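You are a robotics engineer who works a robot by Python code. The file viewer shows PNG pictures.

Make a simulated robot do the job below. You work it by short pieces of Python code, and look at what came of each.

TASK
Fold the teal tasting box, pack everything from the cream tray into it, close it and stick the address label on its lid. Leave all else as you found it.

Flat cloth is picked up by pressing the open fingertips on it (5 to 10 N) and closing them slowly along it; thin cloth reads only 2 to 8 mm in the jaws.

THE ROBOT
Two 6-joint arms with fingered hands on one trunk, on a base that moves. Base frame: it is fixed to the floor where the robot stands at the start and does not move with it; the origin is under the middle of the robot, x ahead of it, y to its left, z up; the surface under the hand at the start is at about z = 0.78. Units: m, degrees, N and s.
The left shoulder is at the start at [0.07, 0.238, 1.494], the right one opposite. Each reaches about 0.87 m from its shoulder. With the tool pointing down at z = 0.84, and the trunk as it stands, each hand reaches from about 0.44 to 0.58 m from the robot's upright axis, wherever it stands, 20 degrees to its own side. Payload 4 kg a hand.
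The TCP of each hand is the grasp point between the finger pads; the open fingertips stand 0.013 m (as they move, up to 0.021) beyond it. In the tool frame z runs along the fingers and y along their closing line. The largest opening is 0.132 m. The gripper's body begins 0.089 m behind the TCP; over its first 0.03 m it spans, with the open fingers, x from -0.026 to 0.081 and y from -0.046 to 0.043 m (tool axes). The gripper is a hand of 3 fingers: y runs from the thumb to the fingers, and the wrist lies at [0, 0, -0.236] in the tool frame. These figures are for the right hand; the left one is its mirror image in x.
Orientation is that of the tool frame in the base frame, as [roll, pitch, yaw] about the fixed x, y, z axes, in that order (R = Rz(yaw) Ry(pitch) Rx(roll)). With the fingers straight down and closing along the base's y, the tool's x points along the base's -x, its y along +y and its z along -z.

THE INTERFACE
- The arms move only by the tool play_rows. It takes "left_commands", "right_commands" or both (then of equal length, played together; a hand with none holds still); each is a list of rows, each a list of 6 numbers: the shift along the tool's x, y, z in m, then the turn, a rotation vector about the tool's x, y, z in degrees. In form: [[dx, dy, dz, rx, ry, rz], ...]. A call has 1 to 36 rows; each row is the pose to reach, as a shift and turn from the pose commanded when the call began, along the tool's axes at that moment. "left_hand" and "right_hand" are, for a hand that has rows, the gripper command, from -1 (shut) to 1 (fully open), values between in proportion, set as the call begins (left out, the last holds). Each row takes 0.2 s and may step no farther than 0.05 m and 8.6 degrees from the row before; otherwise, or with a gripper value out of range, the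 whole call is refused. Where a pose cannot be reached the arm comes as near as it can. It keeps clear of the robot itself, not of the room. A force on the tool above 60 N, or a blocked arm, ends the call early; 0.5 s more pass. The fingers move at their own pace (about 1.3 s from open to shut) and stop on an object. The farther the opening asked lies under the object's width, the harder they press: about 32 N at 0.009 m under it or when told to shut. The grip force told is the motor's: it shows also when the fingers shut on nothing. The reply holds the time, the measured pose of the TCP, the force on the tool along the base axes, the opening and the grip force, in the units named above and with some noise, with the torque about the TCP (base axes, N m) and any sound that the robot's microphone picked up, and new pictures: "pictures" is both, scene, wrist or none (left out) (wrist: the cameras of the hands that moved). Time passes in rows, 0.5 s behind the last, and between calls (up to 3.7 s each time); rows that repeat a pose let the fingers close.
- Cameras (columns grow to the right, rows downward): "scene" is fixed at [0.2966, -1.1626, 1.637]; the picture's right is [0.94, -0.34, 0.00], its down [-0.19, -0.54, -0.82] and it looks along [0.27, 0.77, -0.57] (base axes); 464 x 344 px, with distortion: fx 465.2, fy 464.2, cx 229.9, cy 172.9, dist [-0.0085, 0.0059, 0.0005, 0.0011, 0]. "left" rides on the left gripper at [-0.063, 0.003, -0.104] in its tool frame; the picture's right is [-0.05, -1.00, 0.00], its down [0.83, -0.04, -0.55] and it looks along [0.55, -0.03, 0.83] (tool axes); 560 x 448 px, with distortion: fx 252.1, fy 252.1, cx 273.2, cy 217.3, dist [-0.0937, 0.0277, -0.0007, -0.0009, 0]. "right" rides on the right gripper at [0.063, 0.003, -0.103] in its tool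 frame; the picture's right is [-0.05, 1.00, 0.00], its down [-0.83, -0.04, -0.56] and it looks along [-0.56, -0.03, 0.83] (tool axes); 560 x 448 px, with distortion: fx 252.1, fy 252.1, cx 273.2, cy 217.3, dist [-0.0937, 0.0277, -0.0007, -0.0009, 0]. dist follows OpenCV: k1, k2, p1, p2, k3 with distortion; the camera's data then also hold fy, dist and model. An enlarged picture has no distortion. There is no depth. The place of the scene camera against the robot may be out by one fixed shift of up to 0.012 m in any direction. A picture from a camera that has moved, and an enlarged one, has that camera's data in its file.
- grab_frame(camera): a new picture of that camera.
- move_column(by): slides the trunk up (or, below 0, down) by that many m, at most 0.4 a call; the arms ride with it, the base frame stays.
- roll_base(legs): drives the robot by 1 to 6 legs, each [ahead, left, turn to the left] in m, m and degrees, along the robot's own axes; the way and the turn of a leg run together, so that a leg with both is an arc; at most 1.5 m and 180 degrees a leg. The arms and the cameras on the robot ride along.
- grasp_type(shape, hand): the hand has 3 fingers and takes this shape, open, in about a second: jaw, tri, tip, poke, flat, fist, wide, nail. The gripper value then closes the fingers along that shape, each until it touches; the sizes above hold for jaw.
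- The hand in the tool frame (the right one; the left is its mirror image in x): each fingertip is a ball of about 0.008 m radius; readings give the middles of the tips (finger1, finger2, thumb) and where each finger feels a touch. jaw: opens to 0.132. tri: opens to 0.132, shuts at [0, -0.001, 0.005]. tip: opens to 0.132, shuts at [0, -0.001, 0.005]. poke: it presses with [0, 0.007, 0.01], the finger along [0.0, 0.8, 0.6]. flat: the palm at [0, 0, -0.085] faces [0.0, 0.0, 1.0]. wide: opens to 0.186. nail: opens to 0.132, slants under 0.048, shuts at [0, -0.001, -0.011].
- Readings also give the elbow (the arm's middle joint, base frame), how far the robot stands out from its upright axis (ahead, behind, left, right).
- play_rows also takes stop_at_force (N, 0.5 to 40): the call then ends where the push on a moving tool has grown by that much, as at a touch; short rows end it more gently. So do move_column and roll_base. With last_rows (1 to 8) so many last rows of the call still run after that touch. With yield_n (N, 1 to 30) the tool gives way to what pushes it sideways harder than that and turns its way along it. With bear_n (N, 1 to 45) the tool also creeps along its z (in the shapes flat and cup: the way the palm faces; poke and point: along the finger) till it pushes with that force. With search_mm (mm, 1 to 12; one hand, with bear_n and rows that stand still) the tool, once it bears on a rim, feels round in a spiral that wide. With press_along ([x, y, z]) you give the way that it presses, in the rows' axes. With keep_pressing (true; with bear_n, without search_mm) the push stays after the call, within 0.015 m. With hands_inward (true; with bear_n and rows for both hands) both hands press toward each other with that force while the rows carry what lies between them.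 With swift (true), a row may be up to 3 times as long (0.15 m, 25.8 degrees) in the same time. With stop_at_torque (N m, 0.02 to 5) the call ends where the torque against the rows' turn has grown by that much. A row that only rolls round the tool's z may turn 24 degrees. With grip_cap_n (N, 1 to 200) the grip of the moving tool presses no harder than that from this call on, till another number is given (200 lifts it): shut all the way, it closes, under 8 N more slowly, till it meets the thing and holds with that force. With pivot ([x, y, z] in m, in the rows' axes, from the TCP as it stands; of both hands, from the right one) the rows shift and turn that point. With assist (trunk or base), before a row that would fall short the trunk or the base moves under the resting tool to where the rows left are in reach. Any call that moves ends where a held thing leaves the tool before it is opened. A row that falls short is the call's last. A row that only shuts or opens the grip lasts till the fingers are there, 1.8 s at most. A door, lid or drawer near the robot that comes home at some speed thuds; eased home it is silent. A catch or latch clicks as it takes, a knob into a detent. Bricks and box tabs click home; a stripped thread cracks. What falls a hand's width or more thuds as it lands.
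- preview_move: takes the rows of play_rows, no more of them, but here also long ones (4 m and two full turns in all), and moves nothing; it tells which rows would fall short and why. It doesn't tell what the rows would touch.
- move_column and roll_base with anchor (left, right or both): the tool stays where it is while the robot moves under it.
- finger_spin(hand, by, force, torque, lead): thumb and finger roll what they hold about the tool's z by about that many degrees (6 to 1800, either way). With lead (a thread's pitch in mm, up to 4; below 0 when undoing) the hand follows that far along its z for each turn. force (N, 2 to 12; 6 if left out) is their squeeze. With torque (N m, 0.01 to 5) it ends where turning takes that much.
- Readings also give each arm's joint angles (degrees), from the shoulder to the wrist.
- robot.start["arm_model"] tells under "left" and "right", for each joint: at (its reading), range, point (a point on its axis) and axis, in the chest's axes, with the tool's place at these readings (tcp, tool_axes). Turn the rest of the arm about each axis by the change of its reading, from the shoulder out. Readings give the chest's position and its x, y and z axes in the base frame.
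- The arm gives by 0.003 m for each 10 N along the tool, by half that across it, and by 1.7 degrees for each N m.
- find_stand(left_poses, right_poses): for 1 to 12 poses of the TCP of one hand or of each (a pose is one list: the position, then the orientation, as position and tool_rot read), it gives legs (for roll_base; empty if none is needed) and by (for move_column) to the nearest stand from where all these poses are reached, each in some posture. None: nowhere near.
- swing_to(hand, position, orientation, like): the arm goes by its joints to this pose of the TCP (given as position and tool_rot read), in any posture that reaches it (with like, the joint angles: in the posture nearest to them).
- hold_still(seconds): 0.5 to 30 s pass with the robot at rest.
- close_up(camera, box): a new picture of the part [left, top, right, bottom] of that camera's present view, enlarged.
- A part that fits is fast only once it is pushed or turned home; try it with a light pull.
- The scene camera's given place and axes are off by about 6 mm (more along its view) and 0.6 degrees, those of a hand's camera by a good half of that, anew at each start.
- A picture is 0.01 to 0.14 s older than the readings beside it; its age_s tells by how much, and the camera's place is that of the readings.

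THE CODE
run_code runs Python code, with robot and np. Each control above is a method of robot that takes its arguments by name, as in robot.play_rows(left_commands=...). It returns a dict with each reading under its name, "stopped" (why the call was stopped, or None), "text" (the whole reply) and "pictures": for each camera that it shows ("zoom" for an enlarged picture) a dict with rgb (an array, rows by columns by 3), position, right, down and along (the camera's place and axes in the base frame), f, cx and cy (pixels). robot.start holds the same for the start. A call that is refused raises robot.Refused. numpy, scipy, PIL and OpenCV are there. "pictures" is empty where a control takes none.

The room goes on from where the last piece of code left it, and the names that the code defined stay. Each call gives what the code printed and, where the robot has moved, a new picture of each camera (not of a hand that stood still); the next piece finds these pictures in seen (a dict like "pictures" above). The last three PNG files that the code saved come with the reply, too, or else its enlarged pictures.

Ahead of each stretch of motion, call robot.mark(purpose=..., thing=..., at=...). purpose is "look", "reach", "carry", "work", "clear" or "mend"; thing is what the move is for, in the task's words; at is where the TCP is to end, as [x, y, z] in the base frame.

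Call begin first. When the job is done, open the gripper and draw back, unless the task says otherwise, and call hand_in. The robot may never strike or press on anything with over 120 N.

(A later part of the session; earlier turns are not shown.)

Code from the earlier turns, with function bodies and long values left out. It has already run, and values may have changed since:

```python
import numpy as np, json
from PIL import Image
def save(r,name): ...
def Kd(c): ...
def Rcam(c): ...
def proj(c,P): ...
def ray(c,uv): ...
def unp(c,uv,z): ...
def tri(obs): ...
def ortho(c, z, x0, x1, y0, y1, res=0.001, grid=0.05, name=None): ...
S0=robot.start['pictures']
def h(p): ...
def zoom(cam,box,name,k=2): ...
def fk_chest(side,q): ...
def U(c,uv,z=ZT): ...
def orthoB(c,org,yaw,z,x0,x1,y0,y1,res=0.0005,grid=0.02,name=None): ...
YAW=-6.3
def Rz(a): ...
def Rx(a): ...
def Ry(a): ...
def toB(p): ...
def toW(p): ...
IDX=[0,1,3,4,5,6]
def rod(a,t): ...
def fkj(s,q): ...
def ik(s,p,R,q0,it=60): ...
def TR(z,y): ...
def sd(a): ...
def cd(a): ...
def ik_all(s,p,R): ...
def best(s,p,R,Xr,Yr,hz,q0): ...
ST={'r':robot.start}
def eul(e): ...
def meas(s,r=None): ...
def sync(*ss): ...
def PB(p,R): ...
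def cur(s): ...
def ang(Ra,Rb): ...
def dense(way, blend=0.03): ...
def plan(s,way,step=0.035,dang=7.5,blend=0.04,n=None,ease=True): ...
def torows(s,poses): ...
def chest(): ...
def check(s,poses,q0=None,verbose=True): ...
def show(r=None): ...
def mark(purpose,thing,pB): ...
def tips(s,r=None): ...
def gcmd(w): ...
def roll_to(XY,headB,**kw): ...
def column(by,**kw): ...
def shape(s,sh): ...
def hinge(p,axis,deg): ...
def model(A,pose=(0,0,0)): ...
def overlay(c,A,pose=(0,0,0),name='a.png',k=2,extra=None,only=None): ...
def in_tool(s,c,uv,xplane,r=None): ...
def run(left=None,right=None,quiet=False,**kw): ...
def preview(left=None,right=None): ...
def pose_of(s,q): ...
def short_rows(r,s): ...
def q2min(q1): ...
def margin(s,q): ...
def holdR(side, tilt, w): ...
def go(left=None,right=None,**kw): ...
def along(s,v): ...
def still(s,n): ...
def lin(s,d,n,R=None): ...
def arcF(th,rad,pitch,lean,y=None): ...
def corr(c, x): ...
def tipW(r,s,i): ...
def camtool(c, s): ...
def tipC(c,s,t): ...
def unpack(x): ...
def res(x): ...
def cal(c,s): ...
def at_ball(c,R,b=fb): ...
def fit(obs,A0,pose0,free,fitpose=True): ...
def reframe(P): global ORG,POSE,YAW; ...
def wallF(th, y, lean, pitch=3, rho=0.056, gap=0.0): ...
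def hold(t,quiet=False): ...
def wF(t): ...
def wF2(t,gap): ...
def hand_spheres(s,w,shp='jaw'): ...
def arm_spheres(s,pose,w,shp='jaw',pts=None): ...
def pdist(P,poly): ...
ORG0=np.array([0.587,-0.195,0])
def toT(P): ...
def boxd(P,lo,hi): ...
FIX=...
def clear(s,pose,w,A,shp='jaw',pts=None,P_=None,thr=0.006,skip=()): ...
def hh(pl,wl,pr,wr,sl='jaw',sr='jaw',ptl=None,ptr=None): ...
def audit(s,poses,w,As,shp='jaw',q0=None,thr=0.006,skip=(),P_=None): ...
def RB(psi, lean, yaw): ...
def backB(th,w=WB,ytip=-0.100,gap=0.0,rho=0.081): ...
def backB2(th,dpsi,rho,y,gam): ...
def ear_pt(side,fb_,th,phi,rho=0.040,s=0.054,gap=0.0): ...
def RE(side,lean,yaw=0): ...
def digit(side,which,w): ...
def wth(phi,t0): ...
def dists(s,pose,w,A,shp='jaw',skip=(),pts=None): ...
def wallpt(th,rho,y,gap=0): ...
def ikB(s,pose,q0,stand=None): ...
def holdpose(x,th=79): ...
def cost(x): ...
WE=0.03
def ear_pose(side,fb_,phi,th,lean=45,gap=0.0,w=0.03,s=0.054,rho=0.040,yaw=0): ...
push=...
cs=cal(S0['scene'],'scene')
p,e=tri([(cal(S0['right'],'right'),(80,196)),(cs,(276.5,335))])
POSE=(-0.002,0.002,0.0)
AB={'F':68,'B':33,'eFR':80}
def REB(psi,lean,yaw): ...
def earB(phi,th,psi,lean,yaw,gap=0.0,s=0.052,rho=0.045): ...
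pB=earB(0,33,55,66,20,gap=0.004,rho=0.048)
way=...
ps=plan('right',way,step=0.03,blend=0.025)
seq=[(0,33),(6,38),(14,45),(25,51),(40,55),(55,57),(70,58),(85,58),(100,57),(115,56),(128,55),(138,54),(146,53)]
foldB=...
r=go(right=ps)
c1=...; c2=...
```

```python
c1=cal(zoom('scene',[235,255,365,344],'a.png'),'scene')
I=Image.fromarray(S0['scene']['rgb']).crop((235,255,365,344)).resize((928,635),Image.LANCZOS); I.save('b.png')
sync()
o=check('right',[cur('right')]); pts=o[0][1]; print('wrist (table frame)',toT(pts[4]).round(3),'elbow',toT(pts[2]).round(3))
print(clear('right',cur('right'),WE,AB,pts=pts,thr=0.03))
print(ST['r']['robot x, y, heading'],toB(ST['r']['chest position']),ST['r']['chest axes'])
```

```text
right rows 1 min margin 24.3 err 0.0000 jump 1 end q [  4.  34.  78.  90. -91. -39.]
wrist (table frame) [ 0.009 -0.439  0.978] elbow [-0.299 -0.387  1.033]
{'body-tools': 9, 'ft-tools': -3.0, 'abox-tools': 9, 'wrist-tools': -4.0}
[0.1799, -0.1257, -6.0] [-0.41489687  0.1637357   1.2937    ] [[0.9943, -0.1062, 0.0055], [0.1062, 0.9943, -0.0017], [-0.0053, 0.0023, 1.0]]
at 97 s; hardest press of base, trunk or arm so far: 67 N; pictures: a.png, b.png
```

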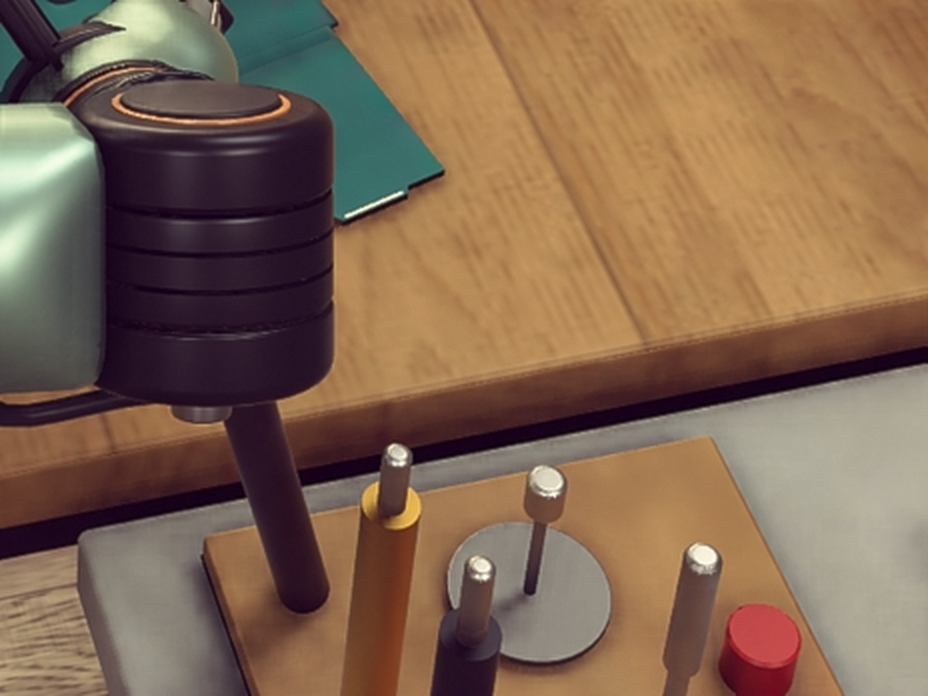

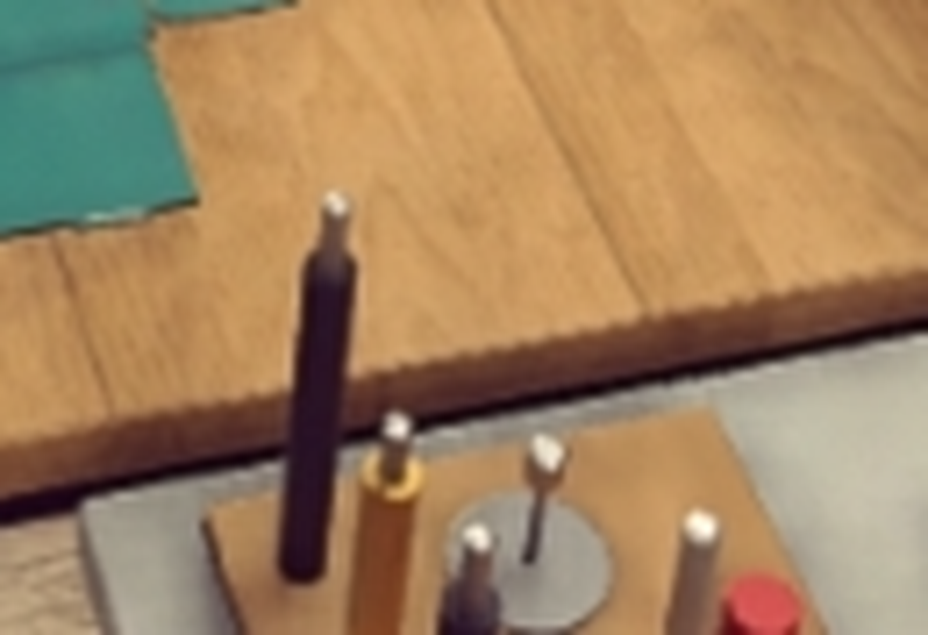

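```python
FIX['tools']=([0.04,-0.60,0.7],[0.20,-0.395,0.955])
def safe(s,poses,w,As,shp='jaw',skip=(),lim=0.0,fixlim=0.015,thr=0.005,P_=None):
    o=check(s,poses); ok=True
    for i,(ps_,(q,pts)) in enumerate(zip(poses,o)):
        A=As[i] if isinstance(As,list) else As; ww=w[i] if isinstance(w,(list,np.ndarray)) else w
        c=clear(s,ps_,ww,A,shp,pts,P_,max(thr,fixlim),skip); m=margin(s,q)
        hard={k:v for k,v in c.items() if (k.split('-')[1] in('tools','table2','disp','sign','tray') or (k.split('-')[1]=='table' and k.split('-')[0] in('wrist','forearm','elbow','ft','cam','body')))}
        soft={k:v for k,v in c.items() if k not in hard and v<thr*1000}
        bad=any(v<fixlim*1000 for v in hard.values()) or any(v<lim*1000 for v in soft.values()) or m<0.3
        if bad: ok=False
        if hard or soft or m<1.5: print('  ','BAD' if bad else '',i,'m%.1f'%m,hard,soft)
    return ok
d=Rz(YAW).T@Rz(-6.3)@np.array([0.012,0.015,0.06])
ps=lin('right',d,8)
o=check('right',ps); print(toT(o[-1][1][4]).round(3))
mark('mend','lift the wrist off the tall tool',ps[-1][0])
r=go(right=ps+[ps[-1]]*2)
c1=cal(zoom('scene',[235,255,365,344],'a.png'),'scene')
```

```text
right rows 8 min margin 23.7 err 0.0000 jump 1 end q [  5.  37.  88.  93. -91. -28.]
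[ 0.021 -0.424  1.038]
t 99.9 stopped: None
  left B [0.0336 0.0929 0.7911] z [-0.3   -0.699 -0.649] y [ 0.28   0.586 -0.76 ] F [-7.6  6.6 26.1] T [0.21 0.02 0.03] w 0.0 g 5.4 dev [ 0.0018 -0.0006 -0.0001]
  right B [-0.0447 -0.1984  0.9047] z [ 0.24  0.8  -0.55] y [0.899 0.031 0.437] F [ 0.2 -0.4  0.4] T [-0.01 -0.02  0.01] w 0.0311 g 0.0 dev [ 0.0039 -0.0018 -0.0032]
   | left_mean force: [-8.61, 5.82, 26.77]
   | left_still pressing with: 26
   | left_touch: [[-0.0108, 0.0155, -0.0061], [0.0117, 0.0151, -0.0064], -]
   | right_mean force: [0.0, 0.12, -0.12]
   | right joints allow a turn about the tool's z of: [200.0, -140.0]
   | the right wrist leant on something, up to 32 N
   | hardest press of base, trunk or arm so far: 67 N
   | stops so far: 1
at 100 s; hardest press of base, trunk or arm so far: 67 N; pictures: scene, right, a.png
```

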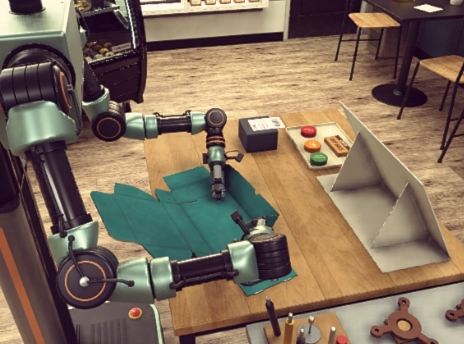

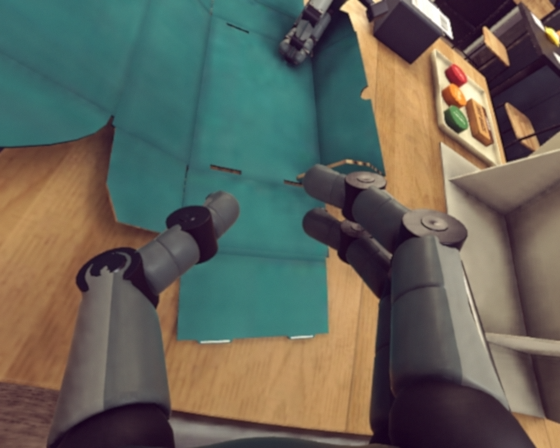

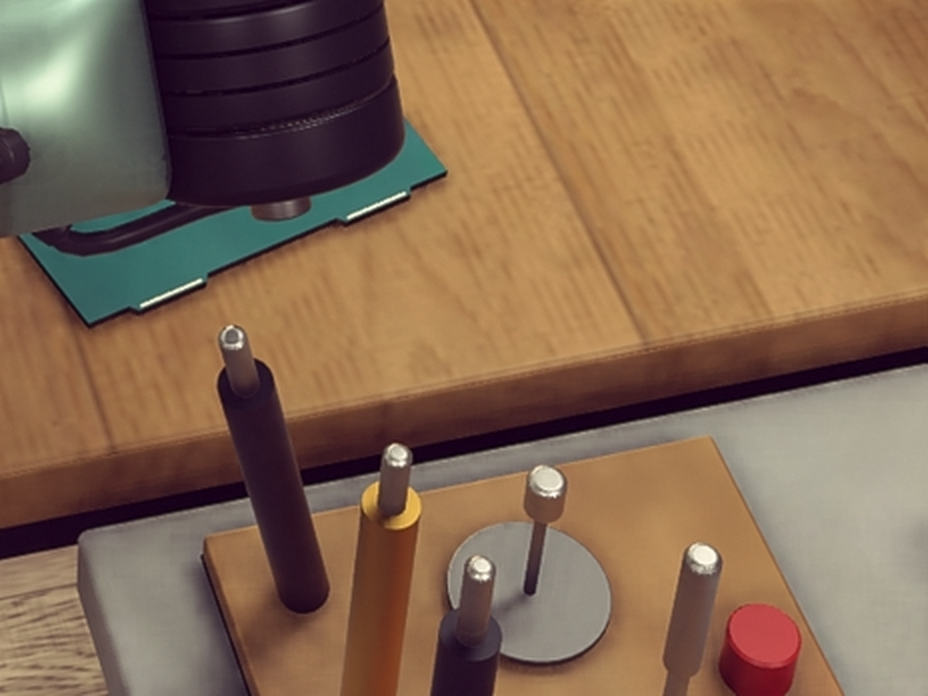

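```python
def T2W(p): return np.array(p,float)@Rz(-6.3).T+ORG0
def W2T(p): return (np.array(p,float)-ORG0)@Rz(-6.3)
base_=T2W([0.06,-0.412,0.773])
v0=ray(cs,(281.3,283.5))[0]; o=cs['position']
# point of the old ray nearest to the vertical through the foot
t=np.linalg.lstsq(v0[:2,None],base_[:2]-o[:2],rcond=None)[0][0]; tip0=o+t*v0; print('old tip',W2T(tip0).round(4)); L=np.linalg.norm(tip0-base_)
v=ray(c1,h((233,337)))[0]; b=v@(o-base_); disc=b*b-((o-base_)@(o-base_)-L*L)
for sg in (-1,1):
    p=o+(-b+sg*np.sqrt(disc))*v; print('tip now',W2T(p).round(4),'tilt',np.degrees(np.arccos((p-base_)[2]/L)).round(1))
print('foot now',W2T(unp(c1,h((306,597)),0.773)[0]).round(4))
c4=cal(zoom('scene',[258,285,318,344],'a.png'),'scene')
c5=cal(zoom('scene',[255,285,464,344],'b.png'),'scene')
```

```text
old tip [ 0.0593 -0.4117  0.9361]
tip now [ 0.024  -0.4354  0.9304] tilt 15.3
tip now [ 0.088  -0.2629  0.713 ] tilt 111.6
foot now [ 0.0626 -0.4113  0.773 ]
at 100 s; hardest press of base, trunk or arm so far: 67 N; pictures: a.png, b.png
```

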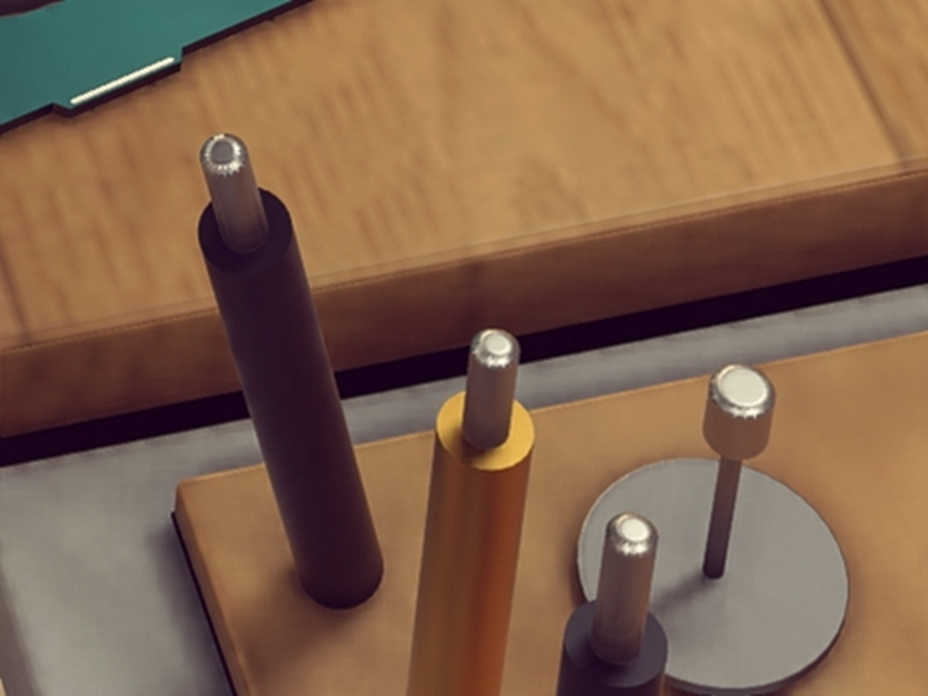

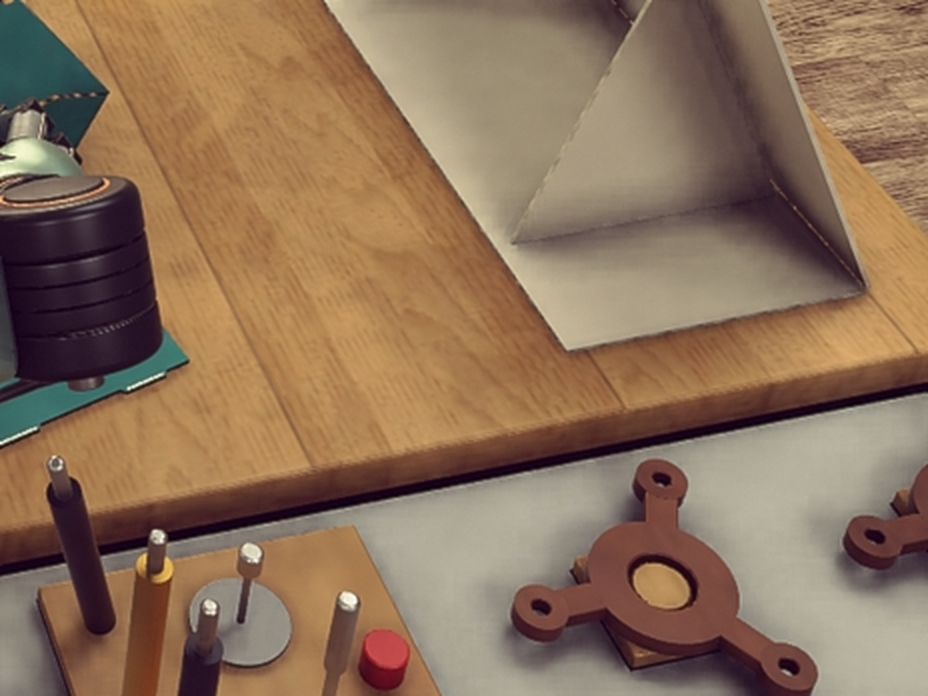

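```python
def T2B(p): return toB(T2W(p))
RTB=Rz(YAW).T@Rz(-6.3)
for uv in [(52,196),(23,195)]: print('other feet',W2T(unp(cal(S0['right'],'right'),uv,0.773)[0]).round(3))
rodA,rodB=np.array([0.062,-0.4115,0.773]),np.array([0.024,-0.4354,0.9304])
def rod_clear(s,poses,w,a=rodA,b=rodB):
    o=check(s,poses,verbose=False); out=[]
    for ps_,(q,pts) in zip(poses,o):
        n,Pp,r=arm_spheres(s,ps_,w,'jaw',pts); T=toT(Pp); t=np.clip((T-a)@(b-a)/((b-a)@(b-a)),0,1); d=np.linalg.norm(T-a-np.outer(t,b-a),axis=1)-r-0.008
        out.append((n[d.argmin()],round(float(d.min())*1000)))
    return out
sync('right')
dirp=np.array([cd(28),sd(28),0]); zr=dirp*cd(28)+[0,0,-sd(28)]
RR=RTB@TR(zr,[0,0,1]); WR=0.02; gv=np.array([0,WR/2+0.008,0.005])
def rodpose(c): return T2B(c)-RR@gv,RR
pre=rodpose(np.array([0.0325,-0.430,0.895])-dirp*0.04)
p0,R0=cur('right')
mid=(T2B([-0.085,-0.30,0.935]),RTB@TR([0.55,0.62,-0.55],[0.5,0.1,0.8]))
mid2=(T2B([-0.075,-0.44,0.915]),RR)
ps=plan('right',[mid,mid2,pre],step=0.04,blend=0.04)
sv=FIX['tools']; FIX['tools']=([0.055,-0.60,0.7],[0.20,-0.44,0.93])
ok=safe('right',ps,0.03,AB); FIX['tools']=sv
rc=rod_clear('right',ps,0.03); print(rc)
if ok and min(x[1] for x in rc)>=20:
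    mark('mend','stand the tall rod upright again',pre[0])
    r=go(right=ps,right_hand=gcmd(WR))
    c4=cal(zoom('scene',[235,265,325,344],'a.png'),'scene')
```

```text
other feet [ 0.065 -0.467  0.773]
other feet [ 0.065 -0.522  0.773]
right rows 12 min margin 0.0 err 0.3226 jump 45 end q [ -61.   86.   78.  164.  -48. -146.]
   BAD 3 m0.0 {} {}
   BAD 5 m0.0 {} {}
   BAD 8 m0.0 {} {}
   BAD 9 m0.0 {} {}
   BAD 10 m0.0 {} {}
   BAD 11 m0.0 {} {}
[('wrist', 43), ('abox', 53), ('abox', 70), ('abox', 94), ('abox', 122), ('fa1', 131), ('fatip', 106), ('fatip', 81), ('fatip', 66), ('fatip', 50), ('fatip', 27), ('fatip', 20)]
at 100 s; hardest press of base, trunk or arm so far: 67 N; pictures: none, as the robot has not moved
```

```python
import inspect
names=[n for n,v in globals().items() if inspect.isfunction(v)]
from PIL import Image
r=robot.grab_frame(camera='scene'); ps=r['pictures']['scene']
r=robot.grab_frame(camera='left'); pl=r['pictures']['left']
r=robot.grab_frame(camera='right'); pr=r['pictures']['right']
print(r['text'])
Image.fromarray(ps['rgb']).resize((1392,1032),Image.LANCZOS).save('s.png')
Image.fromarray(pl['rgb']).resize((1120,896),Image.LANCZOS).save('l.png')
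Image.fromarray(pr['rgb']).resize((1120,896),Image.LANCZOS).save('r.png')
m=model(AB)
for k,v in m.items(): print(k, np.round(v,4).tolist())
```

```text
taken
base [[0.076, 0.1185, 0.7828], [0.076, -0.1185, 0.7828], [-0.076, -0.1185, 0.7828], [-0.076, 0.1185, 0.7828]]
F [[0.076, 0.116, 0.7828], [0.1041, 0.116, 0.8523], [0.1041, 0.011, 0.8523], [0.1, 0.0, 0.8421], [0.1041, -0.011, 0.8523], [0.1041, -0.116, 0.8523], [0.076, -0.116, 0.7828]]
B [[-0.076, 0.116, 0.7828], [-0.1389, 0.116, 0.8236], [-0.1389, -0.116, 0.8236], [-0.076, -0.116, 0.7828]]
lid [[-0.1389, 0.108, 0.8236], [-0.2622, 0.108, 0.9037], [-0.2622, -0.108, 0.9037], [-0.1389, -0.108, 0.8236]]
T [[-0.2622, 0.103, 0.9037], [-0.3041, 0.103, 0.9309], [-0.3142, 0.097, 0.9375], [-0.3184, 0.083, 0.9402], [-0.3184, -0.083, 0.9402], [-0.3142, -0.097, 0.9375], [-0.3041, -0.103, 0.9309], [-0.2622, -0.103, 0.9037]]
eFL [[0.0775, 0.116, 0.7865], [0.0775, 0.186, 0.7865], [0.0786, 0.189, 0.7893], [0.097, 0.189, 0.8347], [0.1018, 0.165, 0.8468], [0.103, 0.116, 0.8496]]
eBL [[-0.0794, 0.116, 0.785], [-0.0794, 0.186, 0.785], [-0.0819, 0.189, 0.7866], [-0.123, 0.189, 0.8133], [-0.1339, 0.165, 0.8204], [-0.1364, 0.116, 0.822]]
oL [[0.079, 0.1185, 0.7828], [0.079, 0.1935, 0.7828], [-0.079, 0.1935, 0.7828], [-0.079, 0.1185, 0.7828]]
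iL [[0.075, 0.1995, 0.7828], [0.072, 0.2715, 0.7828], [0.056, 0.2715, 0.7828], [0.054, 0.2755, 0.7828], [0.028, 0.2755, 0.7828], [0.026, 0.2715, 0.7828], [-0.026, 0.2715, 0.7828], [-0.028, 0.2755, 0.7828], [-0.054, 0.2755, 0.7828], [-0.056, 0.2715, 0.7828], [-0.072, 0.2715, 0.7828], [-0.075, 0.1995, 0.7828]]
dL [[-0.1389, 0.108, 0.8236], [-0.1456, 0.127, 0.828], [-0.1599, 0.146, 0.8373], [-0.1766, 0.161, 0.8482], [-0.1926, 0.172, 0.8585], [-0.2379, 0.172, 0.8879], [-0.2563, 0.108, 0.8999]]
slotL0 [[0.025, 0.111, 0.7828], [0.057, 0.111, 0.7828], [0.057, 0.1157, 0.7828], [0.025, 0.1157, 0.7828]]
slotL1 [[-0.025, 0.111, 0.7828], [-0.057, 0.111, 0.7828], [-0.057, 0.1157, 0.7828], [-0.025, 0.1157, 0.7828]]
eFR [[0.0775, -0.116, 0.7865], [0.0136, -0.1282, 0.8123], [0.012, -0.1287, 0.8162], [0.0303, -0.1287, 0.8617], [0.0571, -0.1245, 0.8649], [0.103, -0.116, 0.8496]]
eBR [[-0.0794, -0.116, 0.785], [-0.0794, -0.186, 0.785], [-0.0819, -0.189, 0.7866], [-0.123, -0.189, 0.8133], [-0.1339, -0.165, 0.8204], [-0.1364, -0.116, 0.822]]
oR [[0.079, -0.1185, 0.7828], [0.079, -0.1935, 0.7828], [-0.079, -0.1935, 0.7828], [-0.079, -0.1185, 0.7828]]
iR [[0.075, -0.1995, 0.7828], [0.072, -0.2715, 0.7828], [0.056, -0.2715, 0.7828], [0.054, -0.2755, 0.7828], [0.028, -0.2755, 0.7828], [0.026, -0.2715, 0.7828], [-0.026, -0.2715, 0.7828], [-0.028, -0.2755, 0.7828], [-0.054, -0.2755, 0.7828], [-0.056, -0.2715, 0.7828], [-0.072, -0.2715, 0.7828], [-0.075, -0.1995, 0.7828]]
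dR [[-0.1389, -0.108, 0.8236], [-0.1456, -0.127, 0.828], [-0.1599, -0.146, 0.8373], [-0.1766, -0.161, 0.8482], [-0.1926, -0.172, 0.8585], [-0.2379, -0.172, 0.8879], [-0.2563, -0.108, 0.8999]]
slotR0 [[0.025, -0.111, 0.7828], [0.057, -0.111, 0.7828], [0.057, -0.1157, 0.7828], [0.025, -0.1157, 0.7828]]
slotR1 [[-0.025, -0.111, 0.7828], [-0.057, -0.111, 0.7828], [-0.057, -0.1157, 0.7828], [-0.025, -0.1157, 0.7828]]
at 100 s; hardest press of base, trunk or arm so far: 67 N; pictures: s.png, l.png, r.png
```

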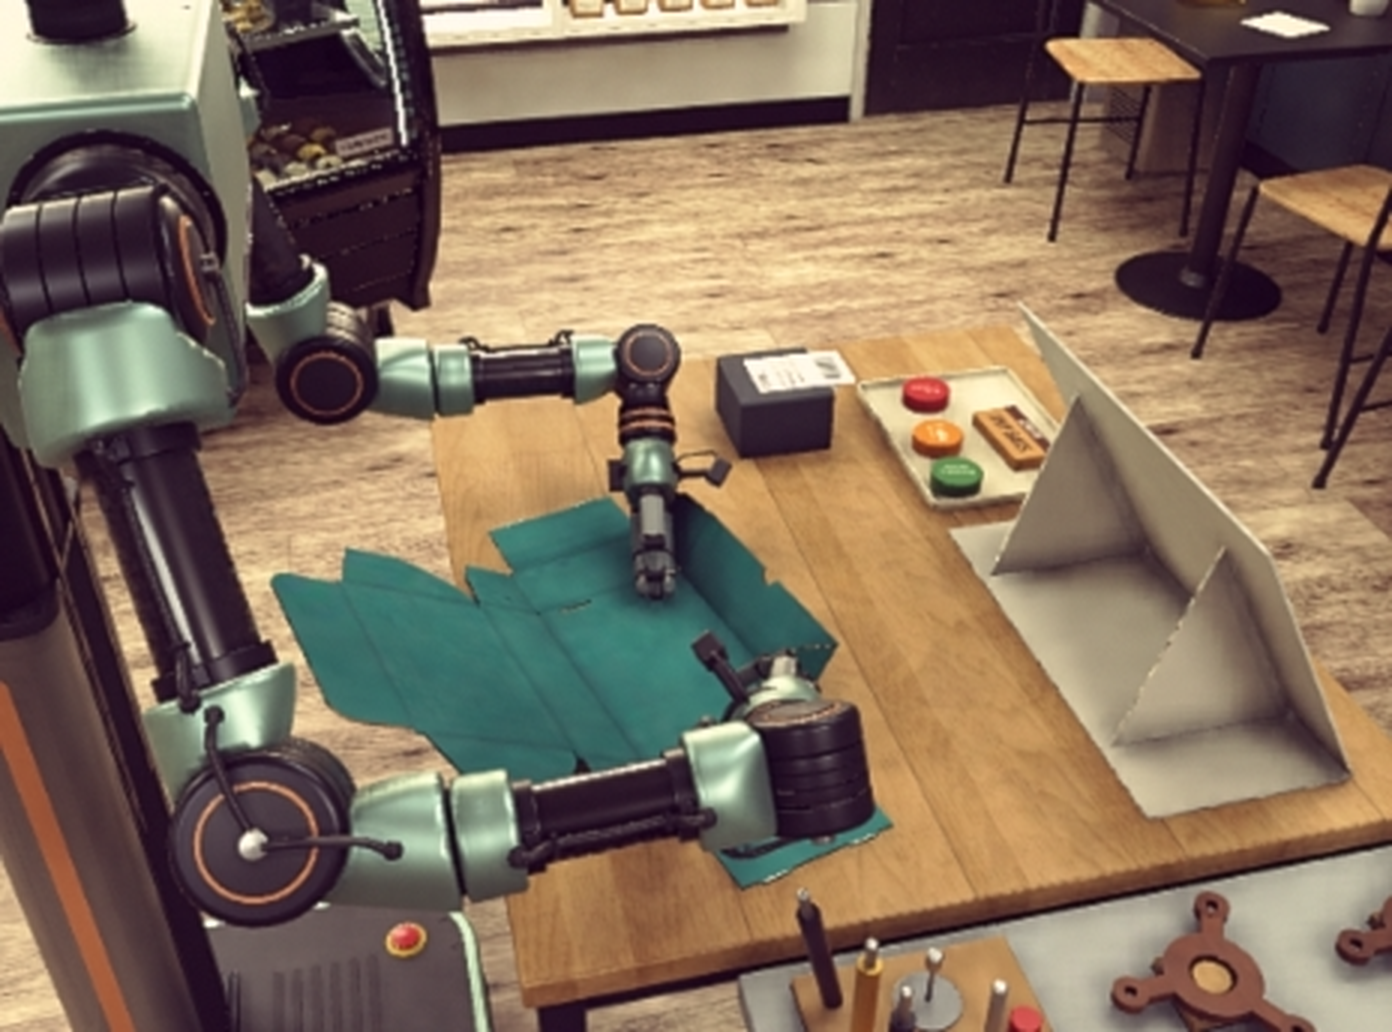

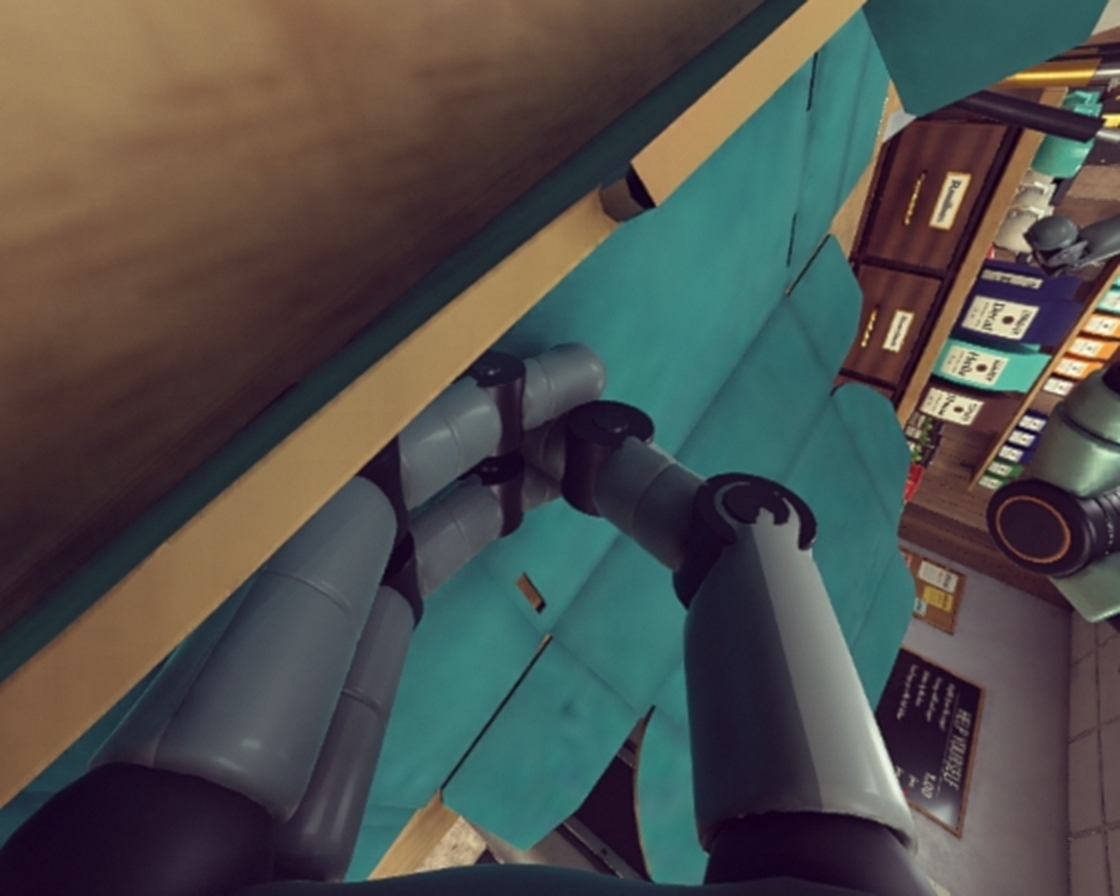

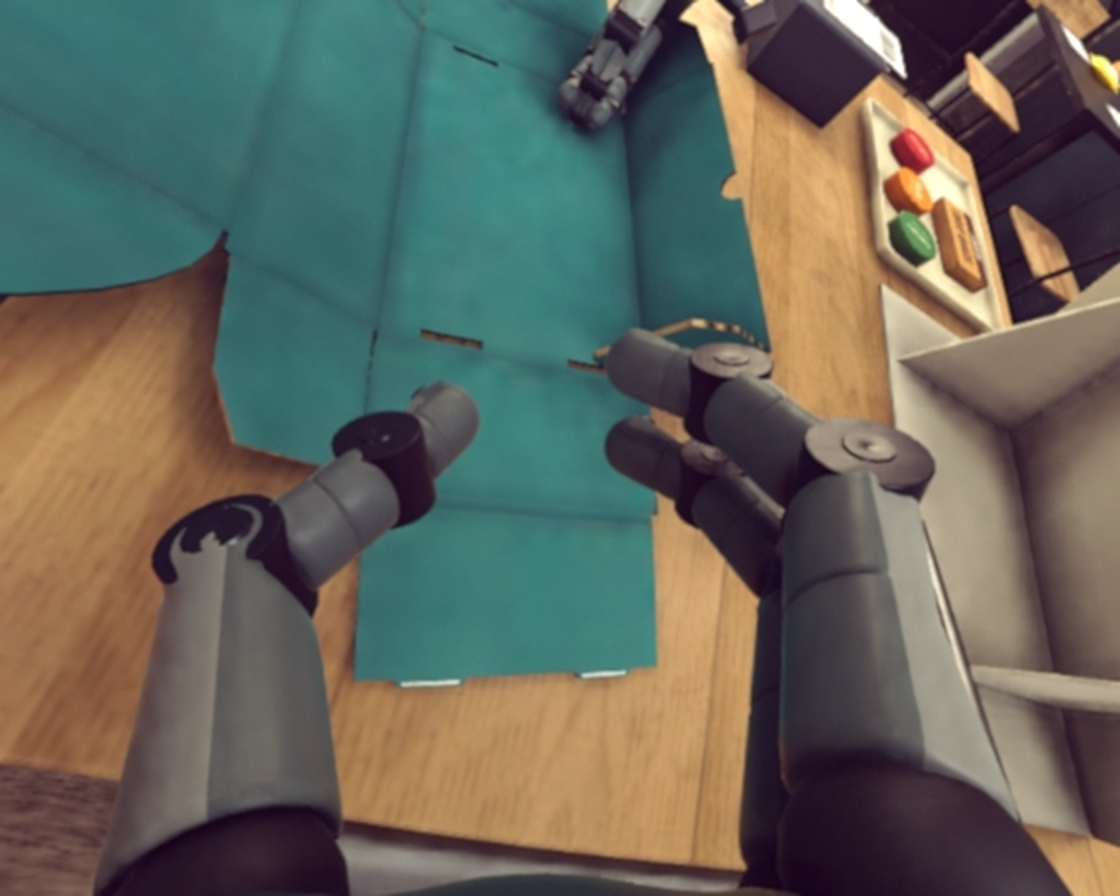

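```python
z=zoom('scene',[240,278,360,344],'z.png')
print(z['rgb'].shape)
zc=cal(z,'scene')
for P in [(0.024,-0.4354,0.9304),(0.059,-0.412,0.936),(0.062,-0.4115,0.773),(0.065,-0.467,0.9),(0.065,-0.522,0.9)]:
    print(P,(proj(zc,T2W(P))*2).round())
```

```text
(348, 464, 3)
(0.024, -0.4354, 0.9304) [[213. 290.]]
(0.059, -0.412, 0.936) [[319. 180.]]
(0.062, -0.4115, 0.773) [[290. 573.]]
(0.065, -0.467, 0.9) [[403. 440.]]
(0.065, -0.522, 0.9) [[481. 627.]]
at 100 s; hardest press of base, trunk or arm so far: 67 N; pictures: z.png
```

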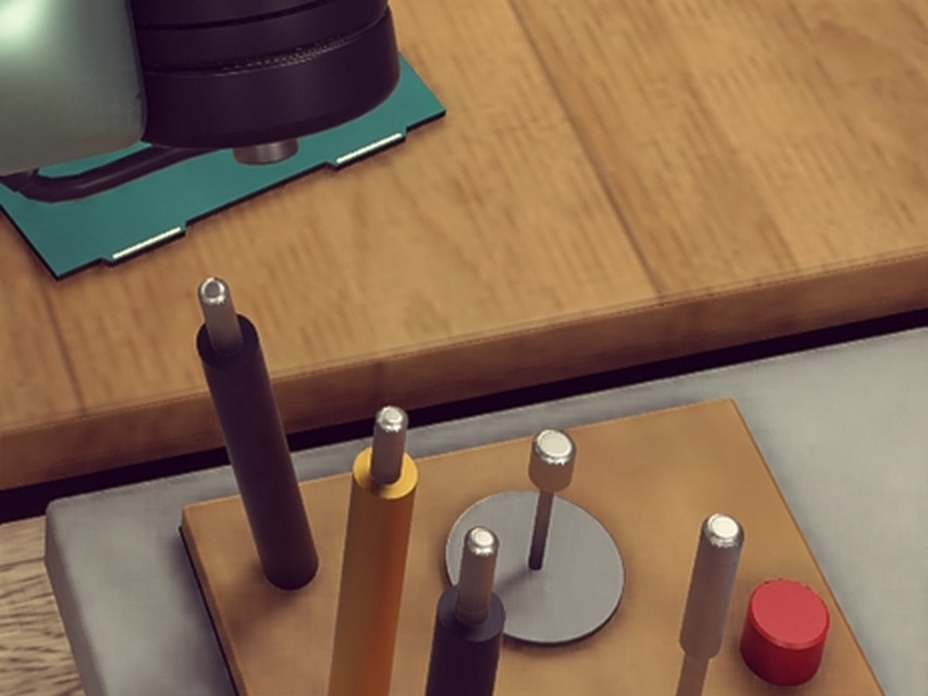

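```python
def RT(R): return Rz(-6.3-YAW)@R      # table-frame rotation -> box frame
FIX['sign']=([0.30,-0.34,0.78],[0.62,0.12,1.10])
FIX['tray']=([0.335,0.135,0.78],[0.60,0.46,0.81])
rods={'black':(np.array([0.062,-0.4115,0.773]),np.array([0.024,-0.4354,0.9304])),'gold':(np.array([0.065,-0.467,0.773]),np.array([0.065,-0.467,0.915])),'navy':(np.array([0.065,-0.522,0.773]),np.array([0.065,-0.522,0.95]))}
a,b=rods['black']; u=(b-a)/np.linalg.norm(b-a); print(u)
d=np.array([0.84,0.54,0])
Rg=TR(-u,d); pg=b-u*0.034
Rup=TR([0.42,0.14,-0.9],[0.9,0.4,0]); pup=b+u*0.032
P=plan('right',[(T2B([0.02,-0.33,0.975]),RT(TR([0.38,0.45,-0.8],[0.9,0.3,0]))),(T2B(pup),RT(Rup))])
print(len(P)); check('right',P)
for k,(a_,b_) in rods.items(): print(k,rod_clear('right',P,0.05,a_,b_))
print(preview(right=P)['text'])
o=check('right',P+[(T2B(pg),RT(Rg))]); print([ (q[IDX].round().tolist()) for q,_ in o])
```

```text
[-0.23216539 -0.14601981  0.9616535 ]
9
right rows 9 min margin 27.4 err 0.0770 jump 25 end q [-21.  84. 115.  77. -49.  -2.]
black [('wrist', 52), ('abox', 58), ('abox', 70), ('abox', 90), ('th1', 92), ('thtip', 64), ('thtip', 35), ('thtip', 19), ('thtip', 22)]
gold [('wrist', 79), ('abox', 98), ('abox', 110), ('abox', 128), ('fatip', 133), ('fatip', 106), ('fatip', 81), ('fatip', 58), ('fatip', 49)]
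navy [('wrist', 74), ('wrist', 103), ('abox', 128), ('abox', 136), ('abox', 146), ('abox', 142), ('fatip', 116), ('fatip', 86), ('fatip', 72)]
right hand would fall short: row 4, 5, 6, 7, 8, 9 (row 4: the arm can't take that pose from this posture; short by 0.003 m and 0.0 degrees; the last pose is in reach with the trunk moved by 0.15 m; with assist the robot looks for a place from which the rows are in reach)
right fingertips at the last pose, as now bent (base frame): [[0.573, -0.616, 0.967], [0.58, -0.639, 0.969], [0.536, -0.642, 0.949]]
right rows 10 min margin 27.4 err 0.0770 jump 25 end q [ -8.  64. 102.  69. -73. -23.]
[[3.0, 40.0, 91.0, 93.0, -88.0, -26.0], [-2.0, 49.0, 99.0, 96.0, -78.0, -20.0], [-9.0, 60.0, 106.0, 98.0, -67.0, -15.0], [-21.0, 80.0, 112.0, 108.0, -46.0, -13.0], [-35.0, 105.0, 115.0, 112.0, -22.0, -3.0], [-21.0, 84.0, 116.0, 87.0, -44.0, 5.0], [-20.0, 84.0, 116.0, 83.0, -47.0, 3.0], [-21.0, 84.0, 115.0, 79.0, -48.0, -0.0], [-21.0, 84.0, 115.0, 77.0, -49.0, -2.0], [-8.0, 64.0, 102.0, 69.0, -73.0, -23.0]]
at 100 s; hardest press of base, trunk or arm so far: 67 N; pictures: scene
```

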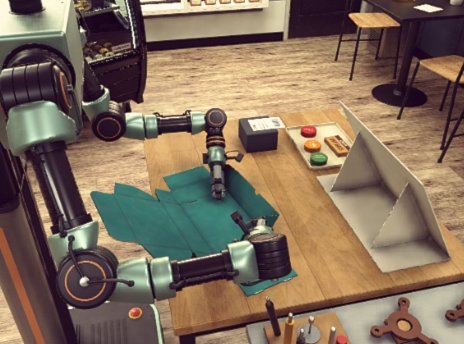

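```python
q0=ST['r']['right_joint angles']
res_=[]
for fx in (0.15,0.3,0.45):
  for fy in (-0.6,-0.45,-0.3,-0.15):
    z_=np.array([fx,fy,-np.sqrt(1-fx*fx-fy*fy)])
    R=TR(z_,[0.95,0.3,0])
    pre=pg+np.array([-0.005,0.05,0.02])
    q,e,pt=ikB('right',(T2B(pre),RT(R)),q0); q2,e2,pt2=ikB('right',(T2B(pg),RT(R)),q)
    print(fx,fy,q[IDX].round(),round(e,4),round(margin('right',q)),q2[IDX].round(),round(e2,4),round(margin('right',q2)),'elbow',toT(pt2[2]).round(2))
```

```text
0.15 -0.6 [   3.    8.  115.  -31. -106.  -28.] 0.0 9 [   2.   19.  111.  -18. -103.  -21.] 0.0 12 elbow [-0.31 -0.32  0.99]
0.15 -0.45 [   4.   18.  117.   -9. -112.  -22.] 0.0 3 [   2.   29.  111.    2. -105.  -16.] 0.0 10 elbow [-0.3  -0.37  1.02]
0.15 -0.3 [   4.   29.  117.   12. -112.  -13.] 0.0 3 [   2.   39.  110.   21. -102.  -10.] 0.0 13 elbow [-0.31 -0.41  1.05]
0.15 -0.15 [   3.   39.  115.   32. -107.   -5.] 0.0 8 [  1.  47. 108.  38. -97.  -7.] 0.0 18 elbow [-0.31 -0.44  1.08]
0.3 -0.6 [ -4.   9. 121. -29. -97. -26.] 0.0 18 [ -5.  22. 116. -17. -94. -18.] 0.0 21 elbow [-0.34 -0.33  1.  ]
0.3 -0.45 [  -3.   21.  123.   -7. -103.  -18.] 0.0 12 [ -5.  34. 117.   4. -95. -11.] 0.0 20 elbow [-0.34 -0.39  1.03]
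0.3 -0.3 [  -3.   34.  122.   15. -101.   -7.] 0.0 14 [ -7.  45. 116.  24. -90.  -3.] 0.0 25 elbow [-0.34 -0.44  1.07]
0.3 -0.15 [ -5.  47. 121.  34. -93.   1.] 0.0 22 [ -9.  56. 113.  41. -81.   1.] 0.0 31 elbow [-0.35 -0.48  1.11]
0.45 -0.6 [-12.  10. 125. -30. -84. -24.] 0.0 19 [-13.  24. 119. -19. -82. -14.] 0.0 25 elbow [-0.38 -0.34  1.  ]
0.45 -0.45 [-11.  24. 127.  -8. -91. -15.] 0.0 17 [-14.  38. 121.   3. -83.  -5.] 0.0 23 elbow [-0.38 -0.41  1.04]
0.45 -0.3 [-12.  40. 127.  14. -88.  -2.] 0.0 17 [-17.  53. 120.  22. -76.   4.] 0.0 24 elbow [-0.37 -0.47  1.1 ]
0.45 -0.15 [-16.  57. 126.  33. -76.  10.] 0.0 18 [-22.  68. 118.  39. -62.  12.] 0.0 26 elbow [-0.36 -0.51  1.17]
at 100 s; hardest press of base, trunk or arm so far: 67 N; pictures: none, as the robot has not moved
```

```python
Rg=TR([0.25,-0.3,-0.92],[0.95,0.3,0]); pre=pg-Rg[:,0]*(-0.05)+np.array([0,0,0.018])
print(pre,pg,Rg[:,0])
P=plan('right',[(T2B(pre),RT(Rg))])
cl={k:min(v for _,v in rod_clear('right',P,0.05,a_,b_)) for k,(a_,b_) in rods.items()}; print(cl)
tb=FIX.pop('tools')
ok=safe('right',P,0.05,AB); FIX['tools']=tb
if ok and min(cl.values())>12:
    mark('mend','leaning rod on the next table',T2B(pre))
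    r=go(right=P,right_hand=gcmd(0.05))
```

```text
[ 0.01787933 -0.38605674  0.89742427] [ 0.03189362 -0.43043533  0.89770378] [-0.28028582  0.88757178 -0.36559021]
{'black': 32, 'gold': 65, 'navy': 72}
right rows 11 min margin 14.4 err 0.0000 jump 12 end q [  -4.   34.  120.   15. -101.   -8.]
t 102.6 stopped: None
  left B [0.0337 0.0928 0.7911] z [-0.3   -0.699 -0.649] y [ 0.28   0.586 -0.76 ] F [-8.2  6.6 27. ] T [ 0.19 -0.01  0.09] w 0.0 g 4.5 dev [ 0.0019 -0.0007 -0.0001]
  right B [-0.0996 -0.3474  0.8996] z [ 0.171 -0.36  -0.917] y [0.984 0.102 0.144] F [ 0.3 -0.1  0. ] T [ 0.02 -0.   -0.02] w 0.0507 g 0.1 dev [-0.001   0.0005  0.0022]
   | left_still pressing with: 26
   | left_touch: [[-0.0106, 0.0168, -0.006], [0.0115, 0.0144, -0.006], -]
   | right joints allow a turn about the tool's z of: [170.0, -160.0]
   | hardest press of base, trunk or arm so far: 67 N
   | stops so far: 1
at 103 s; hardest press of base, trunk or arm so far: 67 N; pictures: scene, right
```

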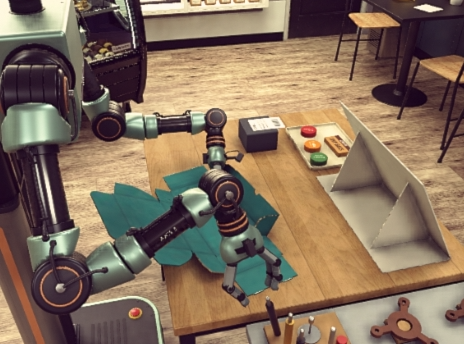

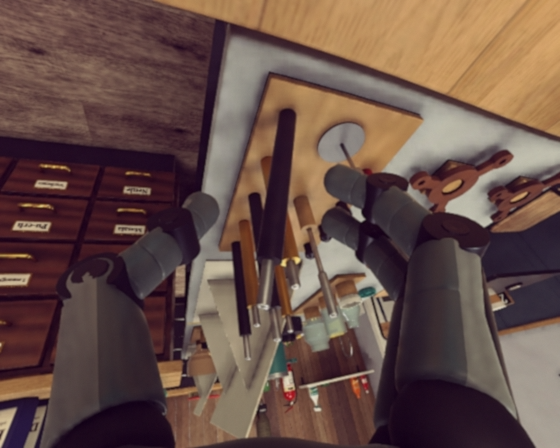

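```python
zr=cal(zoom('right',[170,90,420,340],'zr.png'),'right')
zs=cal(zoom('scene',[240,278,360,344],'z.png'),'scene')
print(zr['rgb'].shape)
for P in [(0.024,-0.4354,0.9304),(0.062,-0.4115,0.773),(0.065,-0.467,0.91),(0.065,-0.467,0.773)]:
    print(P,(proj(zr,T2W(P))*2).round())
```

```text
(445, 560, 3)
(0.024, -0.4354, 0.9304) [[463. 761.]]
(0.062, -0.4115, 0.773) [[536. 106.]]
(0.065, -0.467, 0.91) [[584. 698.]]
(0.065, -0.467, 0.773) [[481. 267.]]
at 103 s; hardest press of base, trunk or arm so far: 67 N; pictures: zr.png, z.png
```

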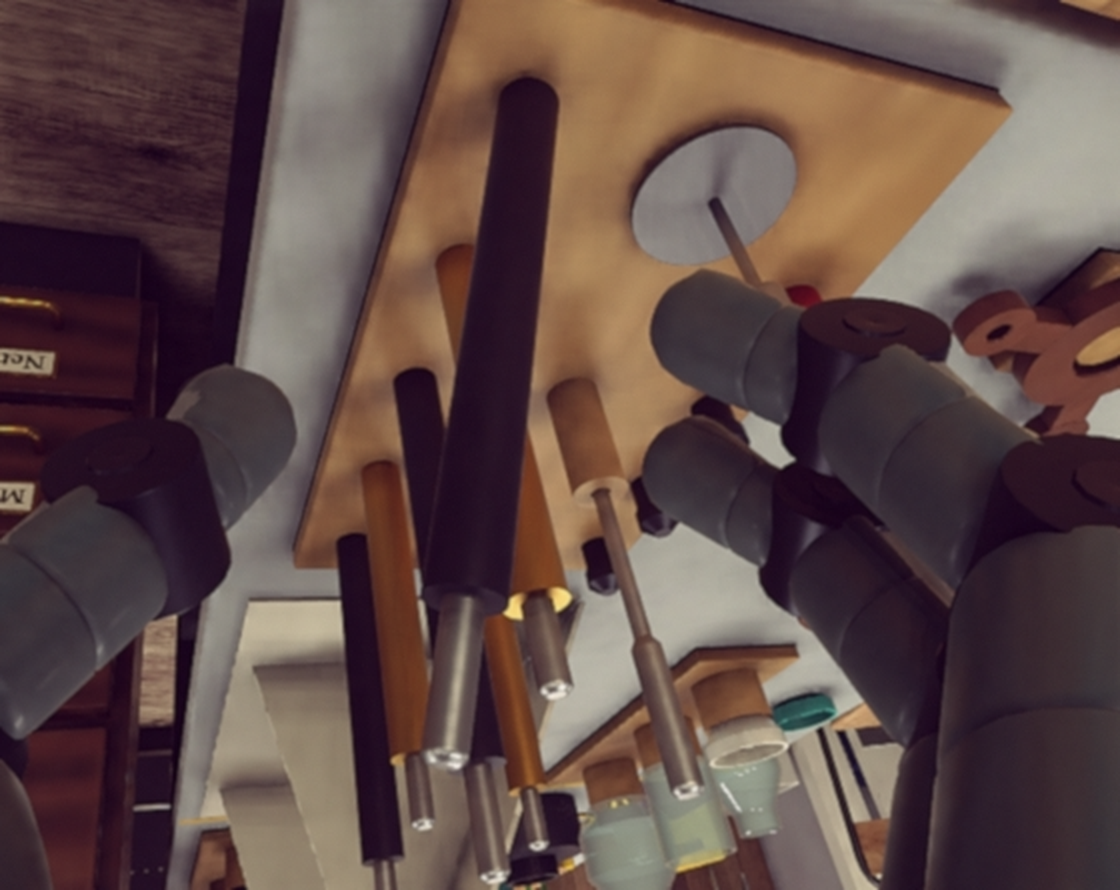

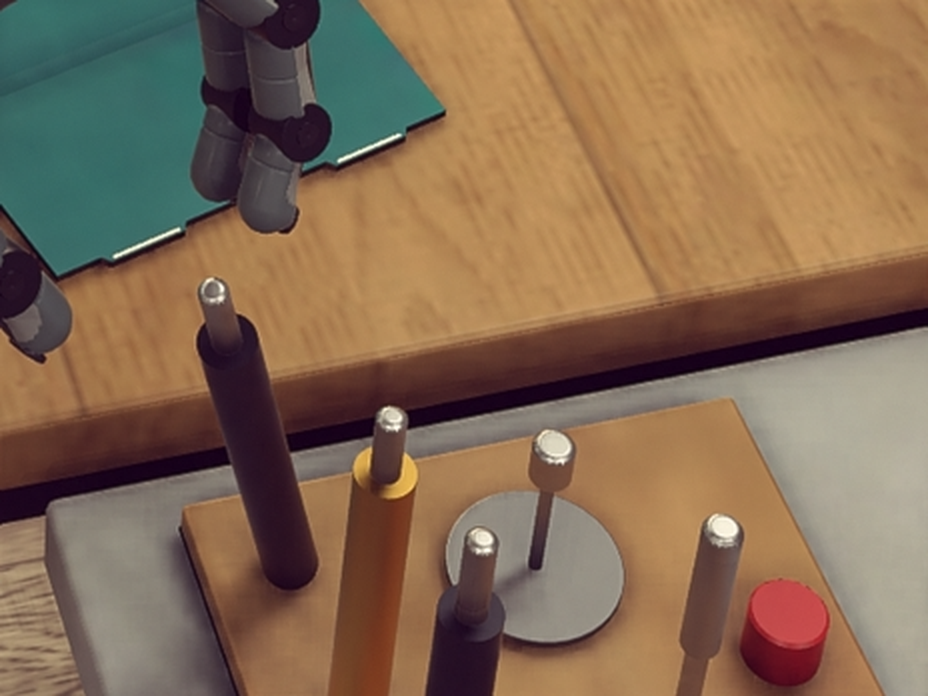

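```python
def T3(a,b):
    p,e=tri([(zr,h(a)),(zs,h(b))]); return W2T(p),np.round(e,4)
tipb,e=T3((450,764),(213,288)); print('tip',tipb.round(4),e)
shb,e=T3((468,590),(227,340)); print('shoulder',shb.round(4),e)
ftb,e=T3((528,102),(290,567)); print('foot',ftb.round(4),e)
g,e=T3((556,689),(392,415)); print('gold tip',g.round(4),e)
g2,e=T3((539,597),(386,474)); print('gold sh',g2.round(4),e)
g3,e=T3((714,197),(537,567)); print('disc',g3.round(4),e)
u=(tipb-ftb); L=np.linalg.norm(u); u/=L; print(u,L,np.degrees(np.arccos(u[2])))
# the original picture of the rod at the start
print(S0.keys())
s0=cal(S0['scene'],'scene')
I=Image.fromarray(S0['scene']['rgb']).crop((240,278,360,344)).resize((960,528),Image.BICUBIC); I.save('s0.png')
I=Image.fromarray(seen['scene']['rgb']).crop((240,278,360,344)).resize((960,528),Image.BICUBIC); I.save('s1.png')
```

```text
tip [ 0.0228 -0.4357  0.931 ] [0.0011 0.0011]
shoulder [ 0.0292 -0.4303  0.9028] [0.0015 0.0015]
foot [ 0.0607 -0.4105  0.7737] [0.0015 0.0015]
gold tip [ 0.0602 -0.4665  0.9085] [0.0018 0.0018]
gold sh [ 0.0607 -0.4666  0.8861] [0.0014 0.0014]
disc [ 0.1277 -0.4275  0.7746] [0.0018 0.0018]
[-0.231375   -0.15367408  0.96065076] 0.16371318795455206 16.12650565108904
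dict_keys(['scene', 'right', 'left'])
at 103 s; hardest press of base, trunk or arm so far: 67 N; pictures: s0.png, s1.png
```

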